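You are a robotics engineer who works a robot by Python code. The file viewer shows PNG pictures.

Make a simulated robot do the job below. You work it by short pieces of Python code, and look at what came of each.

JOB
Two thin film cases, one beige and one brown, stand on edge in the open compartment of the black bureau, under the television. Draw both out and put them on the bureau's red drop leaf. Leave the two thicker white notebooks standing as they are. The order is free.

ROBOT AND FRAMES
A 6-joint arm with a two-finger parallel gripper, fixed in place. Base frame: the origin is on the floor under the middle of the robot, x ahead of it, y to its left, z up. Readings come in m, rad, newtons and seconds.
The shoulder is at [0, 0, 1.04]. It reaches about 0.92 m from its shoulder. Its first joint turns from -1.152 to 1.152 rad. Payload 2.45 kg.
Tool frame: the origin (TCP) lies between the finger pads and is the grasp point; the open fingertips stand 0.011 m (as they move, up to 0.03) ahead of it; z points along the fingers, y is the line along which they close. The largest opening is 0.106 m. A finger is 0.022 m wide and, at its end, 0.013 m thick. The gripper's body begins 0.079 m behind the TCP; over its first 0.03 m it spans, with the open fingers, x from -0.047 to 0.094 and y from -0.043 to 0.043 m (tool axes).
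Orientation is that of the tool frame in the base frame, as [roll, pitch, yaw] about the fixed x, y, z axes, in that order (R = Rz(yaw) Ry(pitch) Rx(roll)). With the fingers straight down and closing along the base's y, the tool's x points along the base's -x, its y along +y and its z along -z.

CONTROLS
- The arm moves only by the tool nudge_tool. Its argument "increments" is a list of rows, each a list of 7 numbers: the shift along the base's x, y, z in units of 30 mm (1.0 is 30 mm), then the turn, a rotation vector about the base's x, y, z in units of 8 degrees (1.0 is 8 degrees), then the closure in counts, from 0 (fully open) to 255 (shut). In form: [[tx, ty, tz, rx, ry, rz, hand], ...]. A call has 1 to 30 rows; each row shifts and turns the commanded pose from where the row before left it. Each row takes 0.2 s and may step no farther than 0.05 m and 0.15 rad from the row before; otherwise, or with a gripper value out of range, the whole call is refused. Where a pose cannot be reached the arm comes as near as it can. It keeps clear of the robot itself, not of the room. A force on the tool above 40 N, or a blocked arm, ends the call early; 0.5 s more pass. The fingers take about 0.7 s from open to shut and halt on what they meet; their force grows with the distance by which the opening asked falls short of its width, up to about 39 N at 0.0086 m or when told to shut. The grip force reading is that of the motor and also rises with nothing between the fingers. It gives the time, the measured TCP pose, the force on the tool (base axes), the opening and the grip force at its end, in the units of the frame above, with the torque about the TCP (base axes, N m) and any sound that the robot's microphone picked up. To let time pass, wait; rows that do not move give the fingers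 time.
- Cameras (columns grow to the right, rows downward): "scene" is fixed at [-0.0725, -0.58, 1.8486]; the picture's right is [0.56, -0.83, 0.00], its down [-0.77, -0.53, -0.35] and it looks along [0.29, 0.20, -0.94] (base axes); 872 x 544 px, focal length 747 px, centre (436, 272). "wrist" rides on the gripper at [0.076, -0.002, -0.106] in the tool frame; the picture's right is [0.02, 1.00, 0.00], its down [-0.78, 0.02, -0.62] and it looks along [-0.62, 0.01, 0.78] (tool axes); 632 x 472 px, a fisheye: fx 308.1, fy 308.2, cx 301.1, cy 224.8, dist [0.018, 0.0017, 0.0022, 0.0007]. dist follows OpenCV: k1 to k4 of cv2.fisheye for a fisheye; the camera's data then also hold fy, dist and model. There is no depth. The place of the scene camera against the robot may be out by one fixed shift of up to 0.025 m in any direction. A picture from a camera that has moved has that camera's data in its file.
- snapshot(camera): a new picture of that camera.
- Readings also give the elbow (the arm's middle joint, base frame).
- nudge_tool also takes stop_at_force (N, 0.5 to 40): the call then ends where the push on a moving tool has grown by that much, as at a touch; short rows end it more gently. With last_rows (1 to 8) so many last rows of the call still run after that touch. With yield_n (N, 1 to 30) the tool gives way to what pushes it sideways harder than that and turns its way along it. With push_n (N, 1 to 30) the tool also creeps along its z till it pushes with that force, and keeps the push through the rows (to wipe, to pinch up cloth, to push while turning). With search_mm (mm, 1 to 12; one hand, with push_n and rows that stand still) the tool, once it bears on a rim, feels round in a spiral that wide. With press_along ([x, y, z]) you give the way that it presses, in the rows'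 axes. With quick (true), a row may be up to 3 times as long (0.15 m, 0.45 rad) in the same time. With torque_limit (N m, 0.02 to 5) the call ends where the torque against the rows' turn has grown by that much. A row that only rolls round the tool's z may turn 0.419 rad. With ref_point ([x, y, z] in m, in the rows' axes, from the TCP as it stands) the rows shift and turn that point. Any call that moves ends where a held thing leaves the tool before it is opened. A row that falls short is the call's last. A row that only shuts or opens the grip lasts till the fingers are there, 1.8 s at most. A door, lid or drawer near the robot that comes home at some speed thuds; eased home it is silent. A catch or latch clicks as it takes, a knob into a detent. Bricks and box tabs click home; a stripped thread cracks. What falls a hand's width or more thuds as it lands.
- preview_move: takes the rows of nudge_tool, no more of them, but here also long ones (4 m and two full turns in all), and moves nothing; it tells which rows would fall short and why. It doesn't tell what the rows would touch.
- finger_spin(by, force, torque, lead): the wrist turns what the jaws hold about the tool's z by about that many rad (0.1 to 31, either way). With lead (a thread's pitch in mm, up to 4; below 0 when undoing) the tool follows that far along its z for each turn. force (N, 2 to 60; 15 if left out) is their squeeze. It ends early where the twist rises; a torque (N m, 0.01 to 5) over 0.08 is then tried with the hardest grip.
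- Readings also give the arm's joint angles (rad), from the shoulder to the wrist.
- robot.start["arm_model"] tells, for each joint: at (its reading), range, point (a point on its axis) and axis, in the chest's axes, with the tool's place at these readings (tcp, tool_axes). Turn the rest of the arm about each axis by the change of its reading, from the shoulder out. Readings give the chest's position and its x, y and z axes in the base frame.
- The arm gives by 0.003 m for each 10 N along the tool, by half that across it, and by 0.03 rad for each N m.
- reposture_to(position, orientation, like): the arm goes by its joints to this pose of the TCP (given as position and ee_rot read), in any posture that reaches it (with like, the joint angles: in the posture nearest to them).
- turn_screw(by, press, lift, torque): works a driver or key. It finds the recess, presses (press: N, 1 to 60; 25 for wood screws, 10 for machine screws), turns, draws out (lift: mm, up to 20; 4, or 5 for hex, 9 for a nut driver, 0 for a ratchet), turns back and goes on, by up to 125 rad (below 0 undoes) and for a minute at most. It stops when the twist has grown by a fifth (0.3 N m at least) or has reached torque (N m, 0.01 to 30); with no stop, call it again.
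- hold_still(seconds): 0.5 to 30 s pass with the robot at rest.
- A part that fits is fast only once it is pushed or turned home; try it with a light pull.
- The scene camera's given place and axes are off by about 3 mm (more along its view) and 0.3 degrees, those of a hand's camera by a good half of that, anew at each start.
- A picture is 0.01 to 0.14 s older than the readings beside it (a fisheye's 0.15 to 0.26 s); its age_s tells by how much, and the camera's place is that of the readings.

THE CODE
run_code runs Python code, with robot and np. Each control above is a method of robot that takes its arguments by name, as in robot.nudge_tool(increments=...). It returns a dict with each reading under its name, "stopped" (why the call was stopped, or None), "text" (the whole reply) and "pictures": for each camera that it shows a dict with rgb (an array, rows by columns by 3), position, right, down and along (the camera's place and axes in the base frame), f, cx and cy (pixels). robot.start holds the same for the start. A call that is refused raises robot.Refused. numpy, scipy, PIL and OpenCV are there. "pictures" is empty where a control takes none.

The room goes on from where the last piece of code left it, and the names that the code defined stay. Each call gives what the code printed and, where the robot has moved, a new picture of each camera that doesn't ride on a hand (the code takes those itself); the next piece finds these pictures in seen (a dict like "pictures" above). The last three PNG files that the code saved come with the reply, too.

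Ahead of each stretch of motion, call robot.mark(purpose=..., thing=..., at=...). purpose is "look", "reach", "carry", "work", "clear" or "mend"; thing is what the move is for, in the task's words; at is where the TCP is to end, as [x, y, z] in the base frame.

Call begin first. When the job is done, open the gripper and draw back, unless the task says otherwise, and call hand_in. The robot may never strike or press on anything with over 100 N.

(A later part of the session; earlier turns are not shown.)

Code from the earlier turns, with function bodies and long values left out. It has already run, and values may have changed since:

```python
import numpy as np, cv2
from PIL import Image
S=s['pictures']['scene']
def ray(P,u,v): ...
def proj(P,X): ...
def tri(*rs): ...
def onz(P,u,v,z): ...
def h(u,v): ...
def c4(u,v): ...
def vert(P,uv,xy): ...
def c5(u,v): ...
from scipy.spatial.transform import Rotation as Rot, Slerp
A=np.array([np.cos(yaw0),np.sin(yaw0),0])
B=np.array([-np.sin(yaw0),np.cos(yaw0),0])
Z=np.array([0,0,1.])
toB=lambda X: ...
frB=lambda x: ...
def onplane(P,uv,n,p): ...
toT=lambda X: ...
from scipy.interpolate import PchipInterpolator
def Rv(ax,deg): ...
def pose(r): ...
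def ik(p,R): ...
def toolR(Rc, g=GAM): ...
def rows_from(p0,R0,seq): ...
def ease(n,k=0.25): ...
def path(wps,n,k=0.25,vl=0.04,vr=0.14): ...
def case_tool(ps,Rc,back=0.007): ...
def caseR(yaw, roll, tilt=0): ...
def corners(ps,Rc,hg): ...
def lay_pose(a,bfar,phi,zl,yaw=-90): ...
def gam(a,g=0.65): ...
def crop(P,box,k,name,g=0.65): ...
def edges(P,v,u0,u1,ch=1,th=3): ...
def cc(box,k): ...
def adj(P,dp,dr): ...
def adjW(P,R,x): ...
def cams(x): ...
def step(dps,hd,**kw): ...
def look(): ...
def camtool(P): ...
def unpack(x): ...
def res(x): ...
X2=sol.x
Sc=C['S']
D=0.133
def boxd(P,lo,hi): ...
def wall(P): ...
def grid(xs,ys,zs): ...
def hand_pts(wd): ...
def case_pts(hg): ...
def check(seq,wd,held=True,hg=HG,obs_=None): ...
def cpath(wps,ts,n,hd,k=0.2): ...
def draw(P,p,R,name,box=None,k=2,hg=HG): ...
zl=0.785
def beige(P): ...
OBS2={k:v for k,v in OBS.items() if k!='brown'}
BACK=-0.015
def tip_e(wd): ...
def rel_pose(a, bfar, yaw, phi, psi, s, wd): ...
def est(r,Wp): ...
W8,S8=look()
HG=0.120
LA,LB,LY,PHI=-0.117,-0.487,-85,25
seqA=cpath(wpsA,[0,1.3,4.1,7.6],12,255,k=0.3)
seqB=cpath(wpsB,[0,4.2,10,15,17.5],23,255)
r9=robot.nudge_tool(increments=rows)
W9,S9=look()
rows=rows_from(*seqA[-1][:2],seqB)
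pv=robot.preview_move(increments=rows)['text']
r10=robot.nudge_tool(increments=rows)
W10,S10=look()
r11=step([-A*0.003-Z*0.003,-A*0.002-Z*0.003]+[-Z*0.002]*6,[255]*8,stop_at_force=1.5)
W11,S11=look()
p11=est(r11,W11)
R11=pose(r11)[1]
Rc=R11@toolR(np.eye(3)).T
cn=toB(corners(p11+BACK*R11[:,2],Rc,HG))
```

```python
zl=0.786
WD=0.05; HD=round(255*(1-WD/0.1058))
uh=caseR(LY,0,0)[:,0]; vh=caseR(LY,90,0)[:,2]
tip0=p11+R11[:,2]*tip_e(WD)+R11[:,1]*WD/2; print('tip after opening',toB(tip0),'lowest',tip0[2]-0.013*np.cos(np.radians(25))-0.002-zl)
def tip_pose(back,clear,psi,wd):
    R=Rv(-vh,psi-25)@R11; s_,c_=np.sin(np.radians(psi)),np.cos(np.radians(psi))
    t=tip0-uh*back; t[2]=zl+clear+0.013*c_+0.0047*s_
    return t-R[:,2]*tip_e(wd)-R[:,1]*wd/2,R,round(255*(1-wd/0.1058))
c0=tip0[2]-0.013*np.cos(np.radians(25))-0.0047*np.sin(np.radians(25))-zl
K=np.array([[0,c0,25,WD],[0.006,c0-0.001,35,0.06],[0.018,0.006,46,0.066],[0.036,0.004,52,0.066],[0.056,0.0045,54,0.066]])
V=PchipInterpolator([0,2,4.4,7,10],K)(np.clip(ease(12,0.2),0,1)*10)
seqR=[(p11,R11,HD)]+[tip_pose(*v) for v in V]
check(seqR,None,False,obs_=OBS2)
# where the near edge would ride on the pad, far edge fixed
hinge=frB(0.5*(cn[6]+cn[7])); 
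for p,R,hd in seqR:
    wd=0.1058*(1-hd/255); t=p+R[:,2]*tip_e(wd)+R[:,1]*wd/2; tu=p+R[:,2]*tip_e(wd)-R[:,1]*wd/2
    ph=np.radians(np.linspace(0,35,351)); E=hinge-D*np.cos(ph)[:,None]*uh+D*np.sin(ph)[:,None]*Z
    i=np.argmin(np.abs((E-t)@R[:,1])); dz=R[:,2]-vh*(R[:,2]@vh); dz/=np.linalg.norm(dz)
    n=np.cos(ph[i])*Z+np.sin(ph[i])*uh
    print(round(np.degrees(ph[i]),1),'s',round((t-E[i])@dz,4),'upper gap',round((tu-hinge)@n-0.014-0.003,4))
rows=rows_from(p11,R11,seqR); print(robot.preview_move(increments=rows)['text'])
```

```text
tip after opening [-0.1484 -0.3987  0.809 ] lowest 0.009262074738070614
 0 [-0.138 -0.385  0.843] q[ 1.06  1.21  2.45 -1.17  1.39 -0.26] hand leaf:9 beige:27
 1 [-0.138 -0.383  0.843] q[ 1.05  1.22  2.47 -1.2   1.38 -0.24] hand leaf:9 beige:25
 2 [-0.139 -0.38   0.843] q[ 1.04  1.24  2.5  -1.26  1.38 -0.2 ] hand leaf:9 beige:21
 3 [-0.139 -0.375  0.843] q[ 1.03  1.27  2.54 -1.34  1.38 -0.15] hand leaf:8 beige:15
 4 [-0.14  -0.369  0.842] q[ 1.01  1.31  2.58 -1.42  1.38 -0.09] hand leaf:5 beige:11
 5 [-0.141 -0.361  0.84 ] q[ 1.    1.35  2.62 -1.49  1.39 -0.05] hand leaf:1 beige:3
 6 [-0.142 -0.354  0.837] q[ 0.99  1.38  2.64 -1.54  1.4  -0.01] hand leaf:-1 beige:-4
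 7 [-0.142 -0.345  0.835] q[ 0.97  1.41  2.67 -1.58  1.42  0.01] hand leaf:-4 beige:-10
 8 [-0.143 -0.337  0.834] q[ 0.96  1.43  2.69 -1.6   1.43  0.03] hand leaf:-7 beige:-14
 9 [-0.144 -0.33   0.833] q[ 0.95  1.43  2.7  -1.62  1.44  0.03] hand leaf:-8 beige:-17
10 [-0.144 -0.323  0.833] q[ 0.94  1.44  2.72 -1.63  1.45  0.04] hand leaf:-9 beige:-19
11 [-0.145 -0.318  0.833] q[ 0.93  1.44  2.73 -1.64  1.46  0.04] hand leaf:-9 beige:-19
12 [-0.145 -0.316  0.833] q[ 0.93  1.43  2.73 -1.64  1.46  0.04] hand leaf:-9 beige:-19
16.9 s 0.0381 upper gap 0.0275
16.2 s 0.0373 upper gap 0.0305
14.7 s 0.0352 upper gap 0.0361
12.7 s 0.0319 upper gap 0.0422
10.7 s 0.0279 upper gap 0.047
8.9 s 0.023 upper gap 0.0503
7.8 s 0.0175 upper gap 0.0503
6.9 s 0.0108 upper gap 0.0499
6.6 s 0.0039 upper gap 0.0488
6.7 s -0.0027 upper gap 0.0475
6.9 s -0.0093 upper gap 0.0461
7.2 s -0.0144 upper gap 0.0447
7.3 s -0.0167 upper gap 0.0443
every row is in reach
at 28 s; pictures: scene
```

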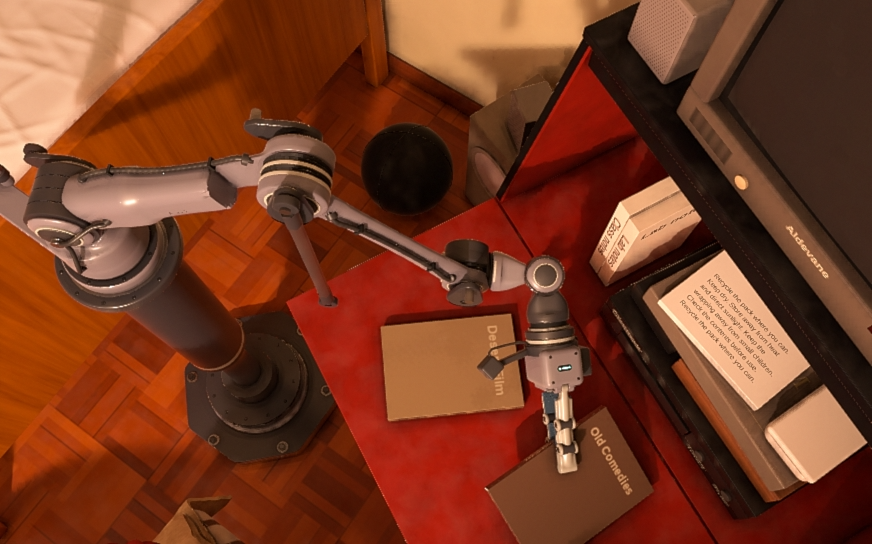

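```python
def tip_pose(back,clear,psi,wd):
    R=Rv(vh,psi-25)@R11; s_,c_=np.sin(np.radians(psi)),np.cos(np.radians(psi))
    t=tip0-uh*back; t[2]=zl+clear+0.013*c_+0.0047*s_
    return t-R[:,2]*tip_e(wd)-R[:,1]*wd/2,R,round(255*(1-wd/0.1058))
K=np.array([[0,c0,25,WD],[0.005,c0,35,0.058],[0.017,0.007,46,0.062],[0.036,0.004,52,0.062],[0.056,0.0045,55,0.062]])
V=PchipInterpolator([0,2,4.4,7,10],K)(np.clip(ease(12,0.2),0,1)*10)
seqR=[(p11,R11,HD)]+[tip_pose(*v) for v in V]
check(seqR,None,False,obs_=OBS2)
for p,R,hd in seqR:
    wd=0.1058*(1-hd/255); t=p+R[:,2]*tip_e(wd)+R[:,1]*wd/2; tu=p+R[:,2]*tip_e(wd)-R[:,1]*wd/2
    ph=np.radians(np.linspace(0,35,351)); E=hinge-D*np.cos(ph)[:,None]*uh+D*np.sin(ph)[:,None]*Z
    i=np.argmin(np.abs((E-t)@R[:,1])); dz=R[:,2]-vh*(R[:,2]@vh); dz/=np.linalg.norm(dz)
    n=np.cos(ph[i])*Z+np.sin(ph[i])*uh
    print(hd,round(np.degrees(ph[i]),1),'s',round((t-E[i])@dz,4),'upper gap',round((tu-hinge)@n-0.014-0.003,4),'pitch',round(np.degrees(np.arcsin(-dz[2]))))
rows=rows_from(p11,R11,seqR); print(robot.preview_move(increments=rows)['text'])
```

```text
0 [-0.138 -0.385  0.843] q[ 1.06  1.21  2.45 -1.17  1.39 -0.26] hand leaf:9 beige:27
 1 [-0.138 -0.386  0.844] q[ 1.06  1.19  2.44 -1.14  1.39 -0.28] hand leaf:9 beige:29
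 2 [-0.138 -0.388  0.845] q[ 1.07  1.17  2.4  -1.08  1.4  -0.33] hand leaf:9 beige:31
 3 [-0.138 -0.389  0.847] q[ 1.09  1.15  2.35 -1.01  1.41 -0.38] hand leaf:10 beige:34
 4 [-0.138 -0.389  0.847] q[ 1.1   1.13  2.31 -0.94  1.43 -0.44] hand leaf:9 beige:36
 5 [-0.138 -0.387  0.845] q[ 1.11  1.12  2.27 -0.88  1.45 -0.48] hand leaf:8 beige:36
 6 [-0.139 -0.383  0.843] q[ 1.12  1.12  2.25 -0.83  1.47 -0.51] hand leaf:7 beige:34
 7 [-0.139 -0.378  0.841] q[ 1.12  1.11  2.25 -0.8   1.49 -0.53] hand leaf:5 beige:29
 8 [-0.14  -0.371  0.84 ] q[ 1.12  1.1   2.24 -0.78  1.51 -0.55] hand leaf:4 beige:25
 9 [-0.14  -0.366  0.84 ] q[ 1.11  1.09  2.25 -0.76  1.52 -0.56] hand leaf:4 beige:22
10 [-0.141 -0.36   0.839] q[ 1.11  1.08  2.25 -0.74  1.53 -0.56] hand leaf:5 beige:19
11 [-0.141 -0.355  0.839] q[ 1.11  1.08  2.25 -0.74  1.54 -0.56] hand leaf:5 beige:16
12 [-0.141 -0.353  0.84 ] q[ 1.1   1.07  2.26 -0.73  1.54 -0.56] hand leaf:5 beige:15
134 16.9 s 0.0381 upper gap 0.0275 pitch 25
130 17.3 s 0.0378 upper gap 0.0281 pitch 27
122 18.0 s 0.0366 upper gap 0.0291 pitch 30
115 18.5 s 0.0346 upper gap 0.0289 pitch 35
109 18.2 s 0.0316 upper gap 0.0276 pitch 40
106 17.1 s 0.0277 upper gap 0.0252 pitch 45
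106 15.1 s 0.0222 upper gap 0.0233 pitch 48
106 12.0 s 0.0146 upper gap 0.0228 pitch 50
106 8.5 s 0.0054 upper gap 0.0245 pitch 52
106 5.2 s -0.004 upper gap 0.0276 pitch 53
106 1.6 s -0.0143 upper gap 0.0321 pitch 54
106 0.0 s -0.0203 upper gap 0.0343 pitch 55
106 0.0 s -0.0216 upper gap 0.0343 pitch 55
would fall short: row 7 (row 7: joint 1 at its end (1 is at the shoulder); short by 0.003 m and 0.052 rad; another posture of the arm reaches the last pose)
at 28 s; pictures: scene
```

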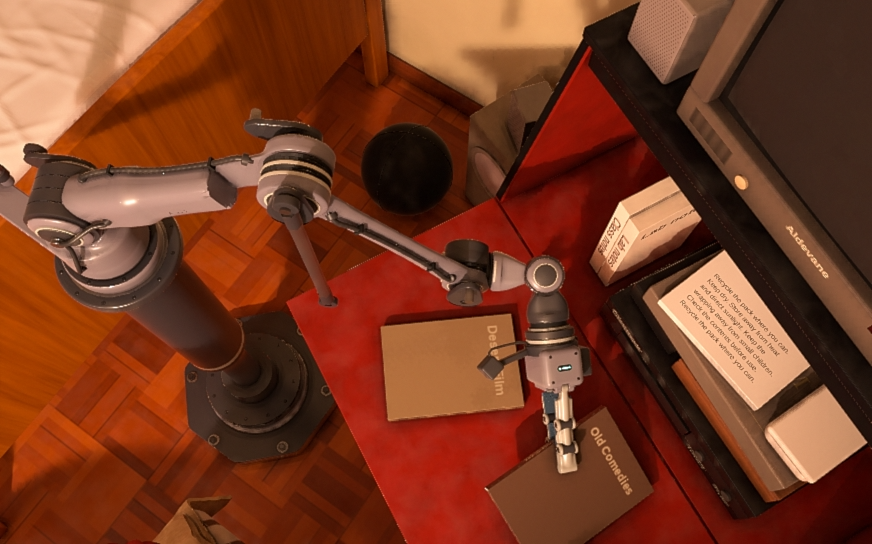

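```python
K=np.array([[0,c0,25,WD],[0.005,c0,34,0.055],[0.017,0.007,42.5,0.056],[0.036,0.004,48.5,0.056],[0.056,0.0045,53.5,0.056]])
V=PchipInterpolator([0,2,4.4,7,10],K)(np.clip(ease(12,0.2),0,1)*10)
seqR=[(p11,R11,HD)]+[tip_pose(*v) for v in V]
check(seqR,None,False,obs_=OBS2)
rows=rows_from(p11,R11,seqR); pv=robot.preview_move(increments=rows)['text']; print(pv)
assert 'every row' in pv
robot.mark(purpose='clear',thing='brown film case',at=[float(x) for x in seqR[-1][0]])
r12=robot.nudge_tool(increments=rows); print(r12['text'])
W12,S12=look()
print(toB(est(r12,W12)),toB(seqR[-1][0]))
crop(S12,(460,300,720,544),4,'b.png',0.8)
Image.fromarray(gam(W12['rgb'])).resize((1264,944),Image.LANCZOS).save('a.png')
```

```text
0 [-0.138 -0.385  0.843] q[ 1.06  1.21  2.45 -1.17  1.39 -0.26] hand leaf:9 beige:27
 1 [-0.138 -0.385  0.843] q[ 1.06  1.19  2.44 -1.15  1.39 -0.28] hand leaf:9 beige:29
 2 [-0.138 -0.387  0.845] q[ 1.07  1.17  2.41 -1.09  1.4  -0.32] hand leaf:9 beige:31
 3 [-0.138 -0.387  0.846] q[ 1.08  1.15  2.37 -1.03  1.41 -0.37] hand leaf:9 beige:33
 4 [-0.138 -0.385  0.845] q[ 1.09  1.14  2.34 -0.97  1.43 -0.41] hand leaf:9 beige:35
 5 [-0.138 -0.382  0.844] q[ 1.1   1.12  2.32 -0.92  1.44 -0.44] hand leaf:8 beige:33
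 6 [-0.139 -0.378  0.842] q[ 1.1   1.12  2.3  -0.88  1.46 -0.47] hand leaf:6 beige:30
 7 [-0.139 -0.372  0.841] q[ 1.1   1.11  2.3  -0.85  1.48 -0.49] hand leaf:5 beige:28
 8 [-0.14  -0.366  0.84 ] q[ 1.1   1.1   2.29 -0.82  1.49 -0.51] hand leaf:4 beige:23
 9 [-0.14  -0.361  0.839] q[ 1.1   1.09  2.29 -0.8   1.51 -0.52] hand leaf:4 beige:20
10 [-0.141 -0.355  0.839] q[ 1.1   1.08  2.28 -0.78  1.52 -0.53] hand leaf:4 beige:18
11 [-0.141 -0.351  0.839] q[ 1.09  1.07  2.28 -0.76  1.53 -0.54] hand leaf:5 beige:16
12 [-0.141 -0.349  0.839] q[ 1.09  1.07  2.28 -0.75  1.54 -0.54] hand leaf:5 beige:15
every row is in reach
time: 31.5
position: [0.1364, -0.6032, 0.8388]
ee_rot: [-2.458, -0.34, 2.488]
contact_force: [-0.1, 0.6, 0.7]
wrist_torque: [-0.02, 0.0, 0.0]
grip_width: 0.0562
grasp_force: 0.1
joint angles: [1.096, 1.063, 0.0, 2.281, -0.75, 1.536, -0.548]
elbow: [0.1258, -0.242, 1.1914]
joints allow a turn about the tool's z of: [3.491, -2.443]
chest position: [0.0002, -0.0004, 1.0399]
chest axes: [[1.0, 0.0, 0.0], [0.0, 1.0, 0.0], [0.0, 0.0, 1.0]]
[-0.1429 -0.349   0.839 ] [-0.1412 -0.3492  0.839 ]
at 31 s; pictures: scene, b.png, a.png
```

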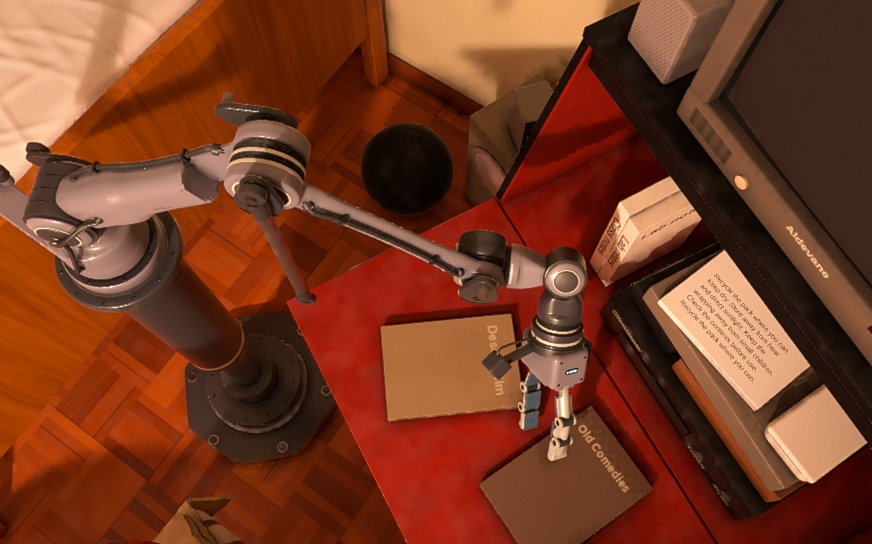

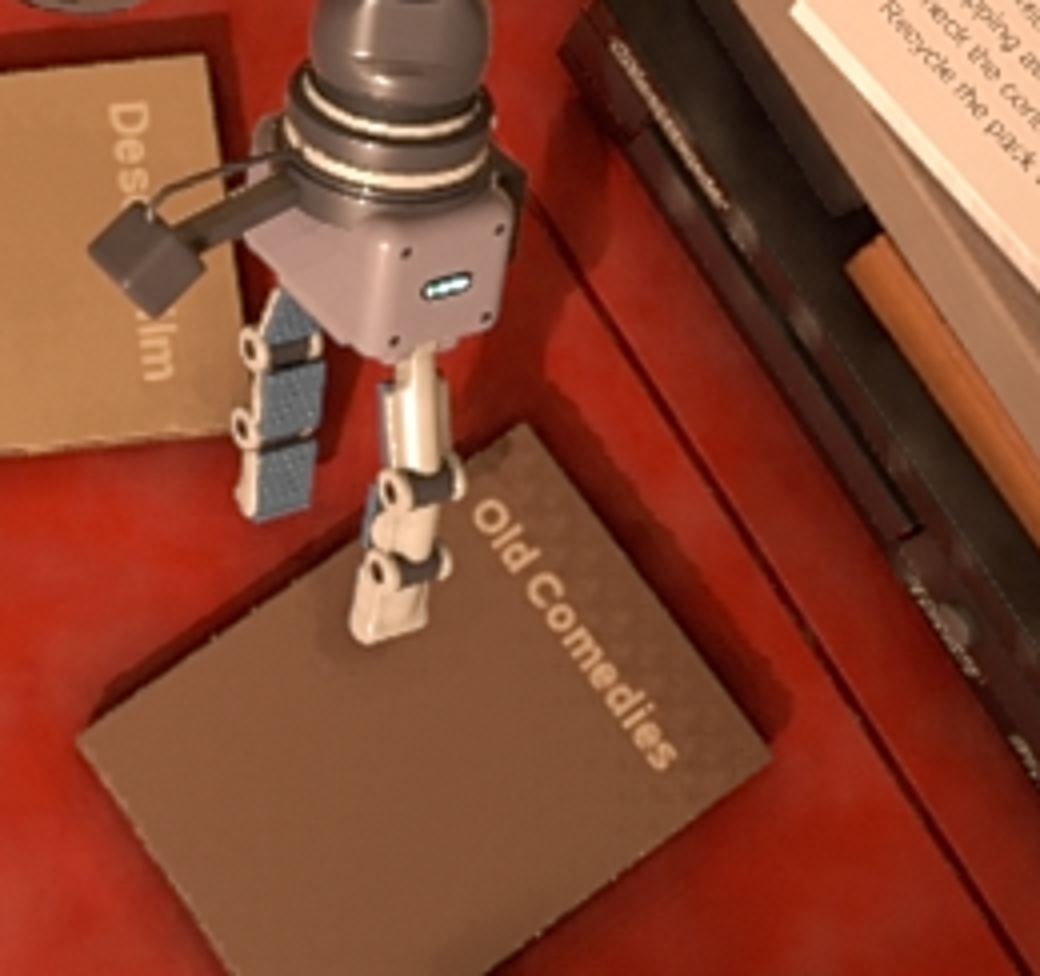

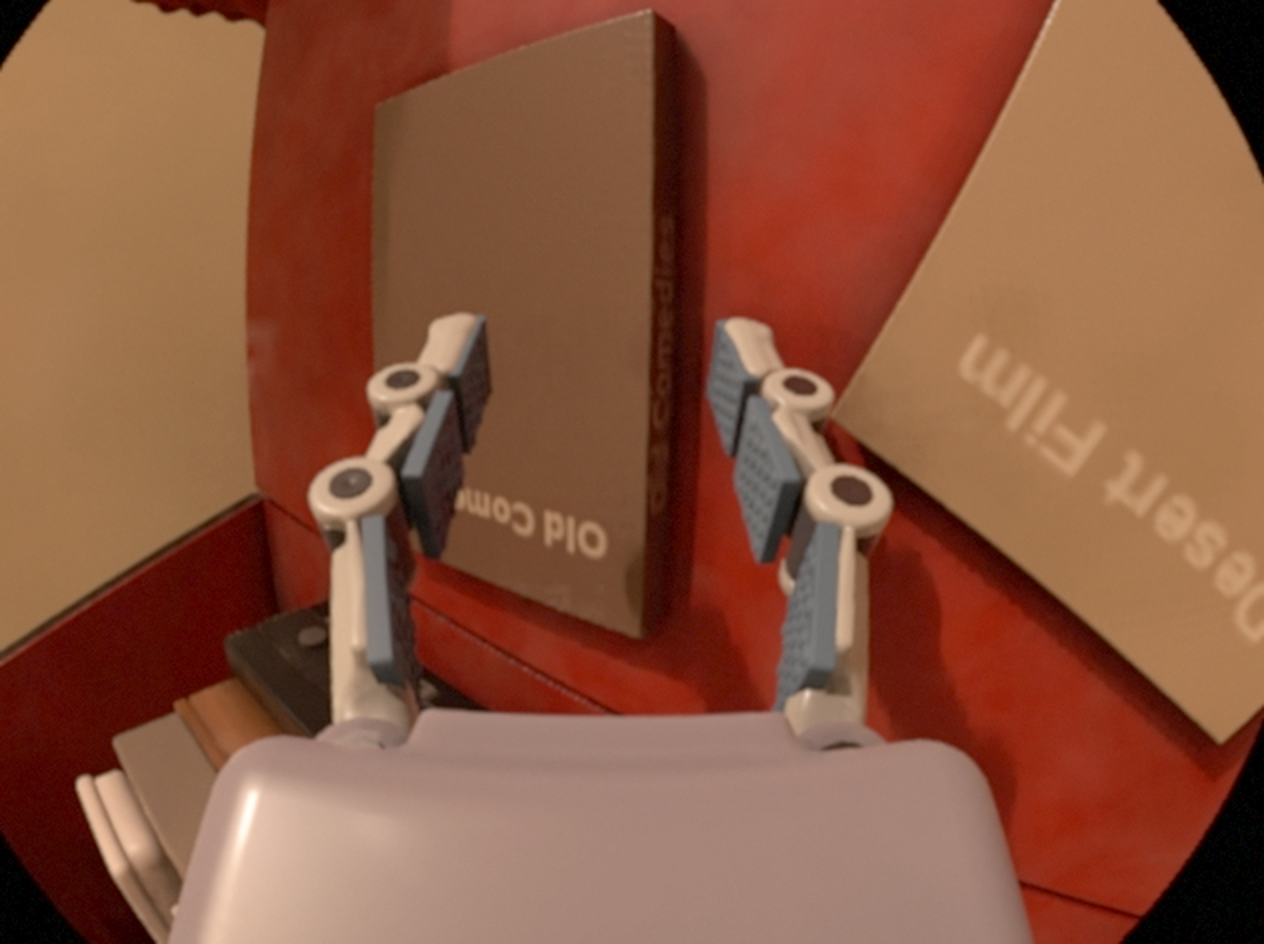

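```python
p12,R12=seqR[-1][:2]; h12=seqR[-1][2]
seq=path([(p12,R12,h12),(p12+Z*0.04+B*0.018-A*0.003,R12,h12),(p12+Z*0.085+B*0.075-A*0.02,R12,30),(p12+Z*0.13+B*0.16-A*0.045,R12,0)],10,k=0.3)
seq[-1]=(seq[-1][0],seq[-1][1],0)
check(seq,None,False,obs_=OBS2)
rows=rows_from(p12,R12,seq); pv=robot.preview_move(increments=rows)['text']; print(pv)
assert 'every row' in pv
robot.mark(purpose='clear',thing='brown film case',at=[float(x) for x in seq[-1][0]])
r13=robot.nudge_tool(increments=rows); print(r13['text'])
W13,S13=look()
d=np.abs(S13['rgb'].astype(int)-S['rgb'].astype(int)).max(2)
Image.fromarray(np.clip(d*4,0,255).astype('uint8')).resize((1308,816)).save('d.png')
Image.fromarray(gam(W13['rgb'])).resize((1264,944),Image.LANCZOS).save('a.png')
cz=cc((460,300),4)
print([toB(onz(Sc,*cz(*uv),zl+0.014)) for uv in [(77,738),(525,422),(772,757)]])
```

```text
0 [-0.141 -0.347  0.848] q[ 1.09  1.04  2.27 -0.75  1.54 -0.54] hand leaf:14 beige:18
 1 [-0.143 -0.34   0.865] q[ 1.08  0.99  2.25 -0.75  1.54 -0.53] hand leaf:31 beige:22
 2 [-0.146 -0.326  0.886] q[ 1.06  0.92  2.24 -0.76  1.56 -0.52] hand beige:36
 3 [-0.152 -0.305  0.904] q[ 1.04  0.84  2.24 -0.76  1.57 -0.51] hand 
 4 [-0.159 -0.282  0.919] q[ 1.01  0.77  2.25 -0.75  1.59 -0.48] hand 
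 5 [-0.166 -0.26   0.933] q[ 0.98  0.7   2.25 -0.75  1.61 -0.46] hand 
 6 [-0.172 -0.237  0.946] q[ 0.95  0.63  2.25 -0.75  1.64 -0.44] hand 
 7 [-0.179 -0.213  0.958] q[ 0.91  0.56  2.25 -0.75  1.66 -0.41] hand 
 8 [-0.184 -0.197  0.966] q[ 0.89  0.52  2.25 -0.75  1.68 -0.39] hand 
 9 [-0.186 -0.189  0.969] q[ 0.87  0.5   2.25 -0.75  1.69 -0.38] hand 
every row is in reach
time: 33.9
position: [0.1693, -0.441, 0.9678]
ee_rot: [-2.465, -0.343, 2.486]
contact_force: [0.6, 0.4, 0.6]
wrist_torque: [-0.03, -0.02, -0.01]
grip_width: 0.1062
grasp_force: 0.0
joint angles: [0.878, 0.499, 0.0, 2.246, -0.74, 1.688, -0.394]
elbow: [0.0947, -0.1149, 1.3159]
joints allow a turn about the tool's z of: [3.316, -2.618]
chest position: [0.0002, -0.0004, 1.0399]
chest axes: [[1.0, 0.0, 0.0], [0.0, 1.0, 0.0], [0.0, 0.0, 1.0]]
[array([-0.2526, -0.3711,  0.8   ]), array([-0.0641, -0.3538,  0.8   ]), array([-0.0527, -0.4874,  0.8   ])]
at 34 s; pictures: scene, d.png, a.png
```

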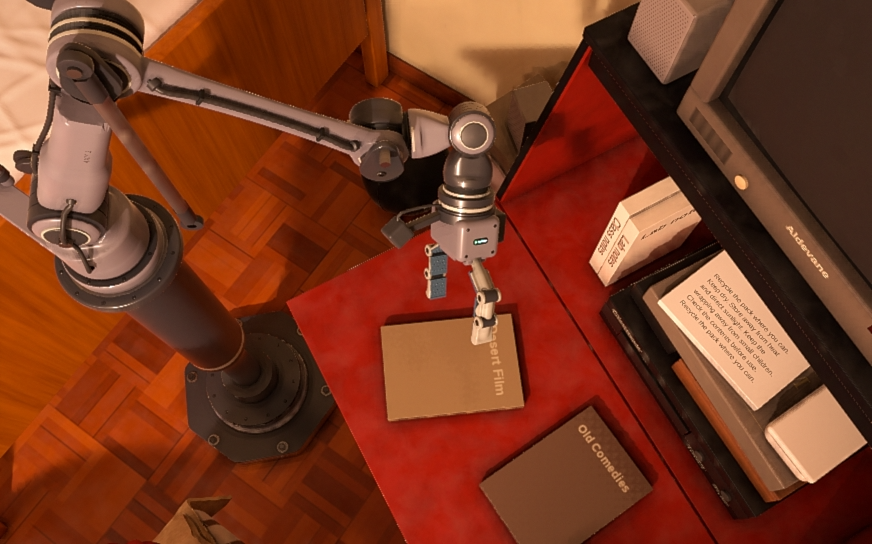

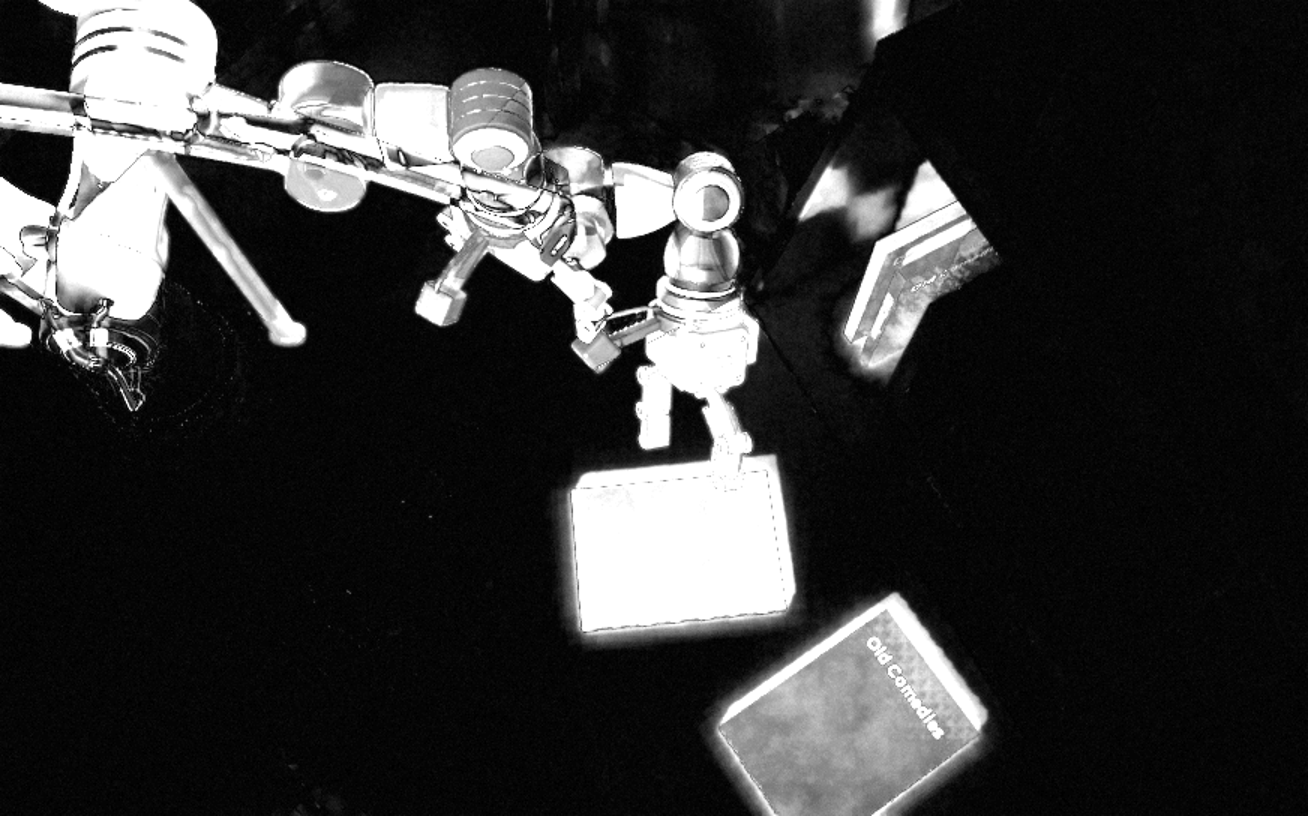

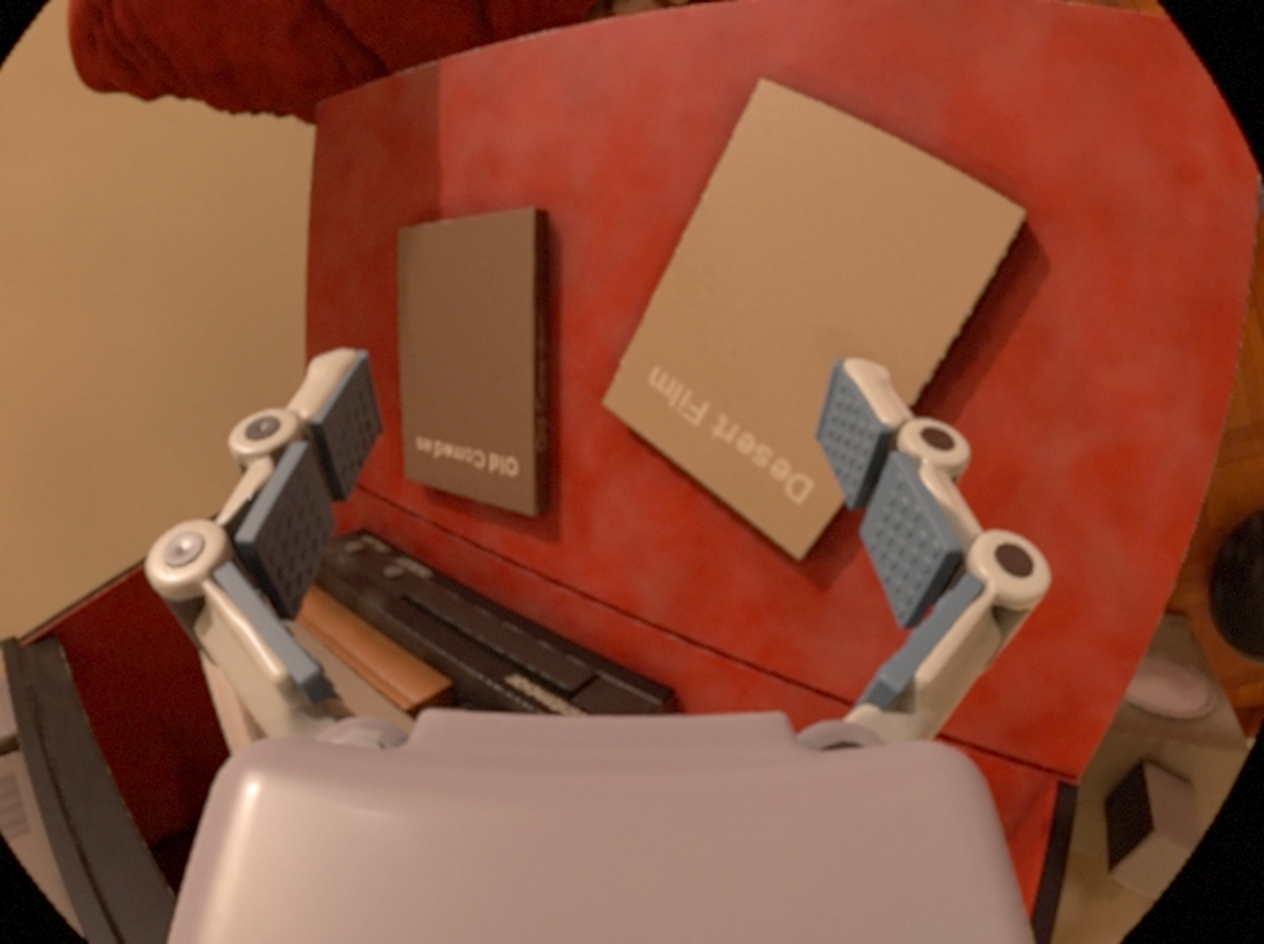

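Request:
hand_in()

```text
Handed in.
```

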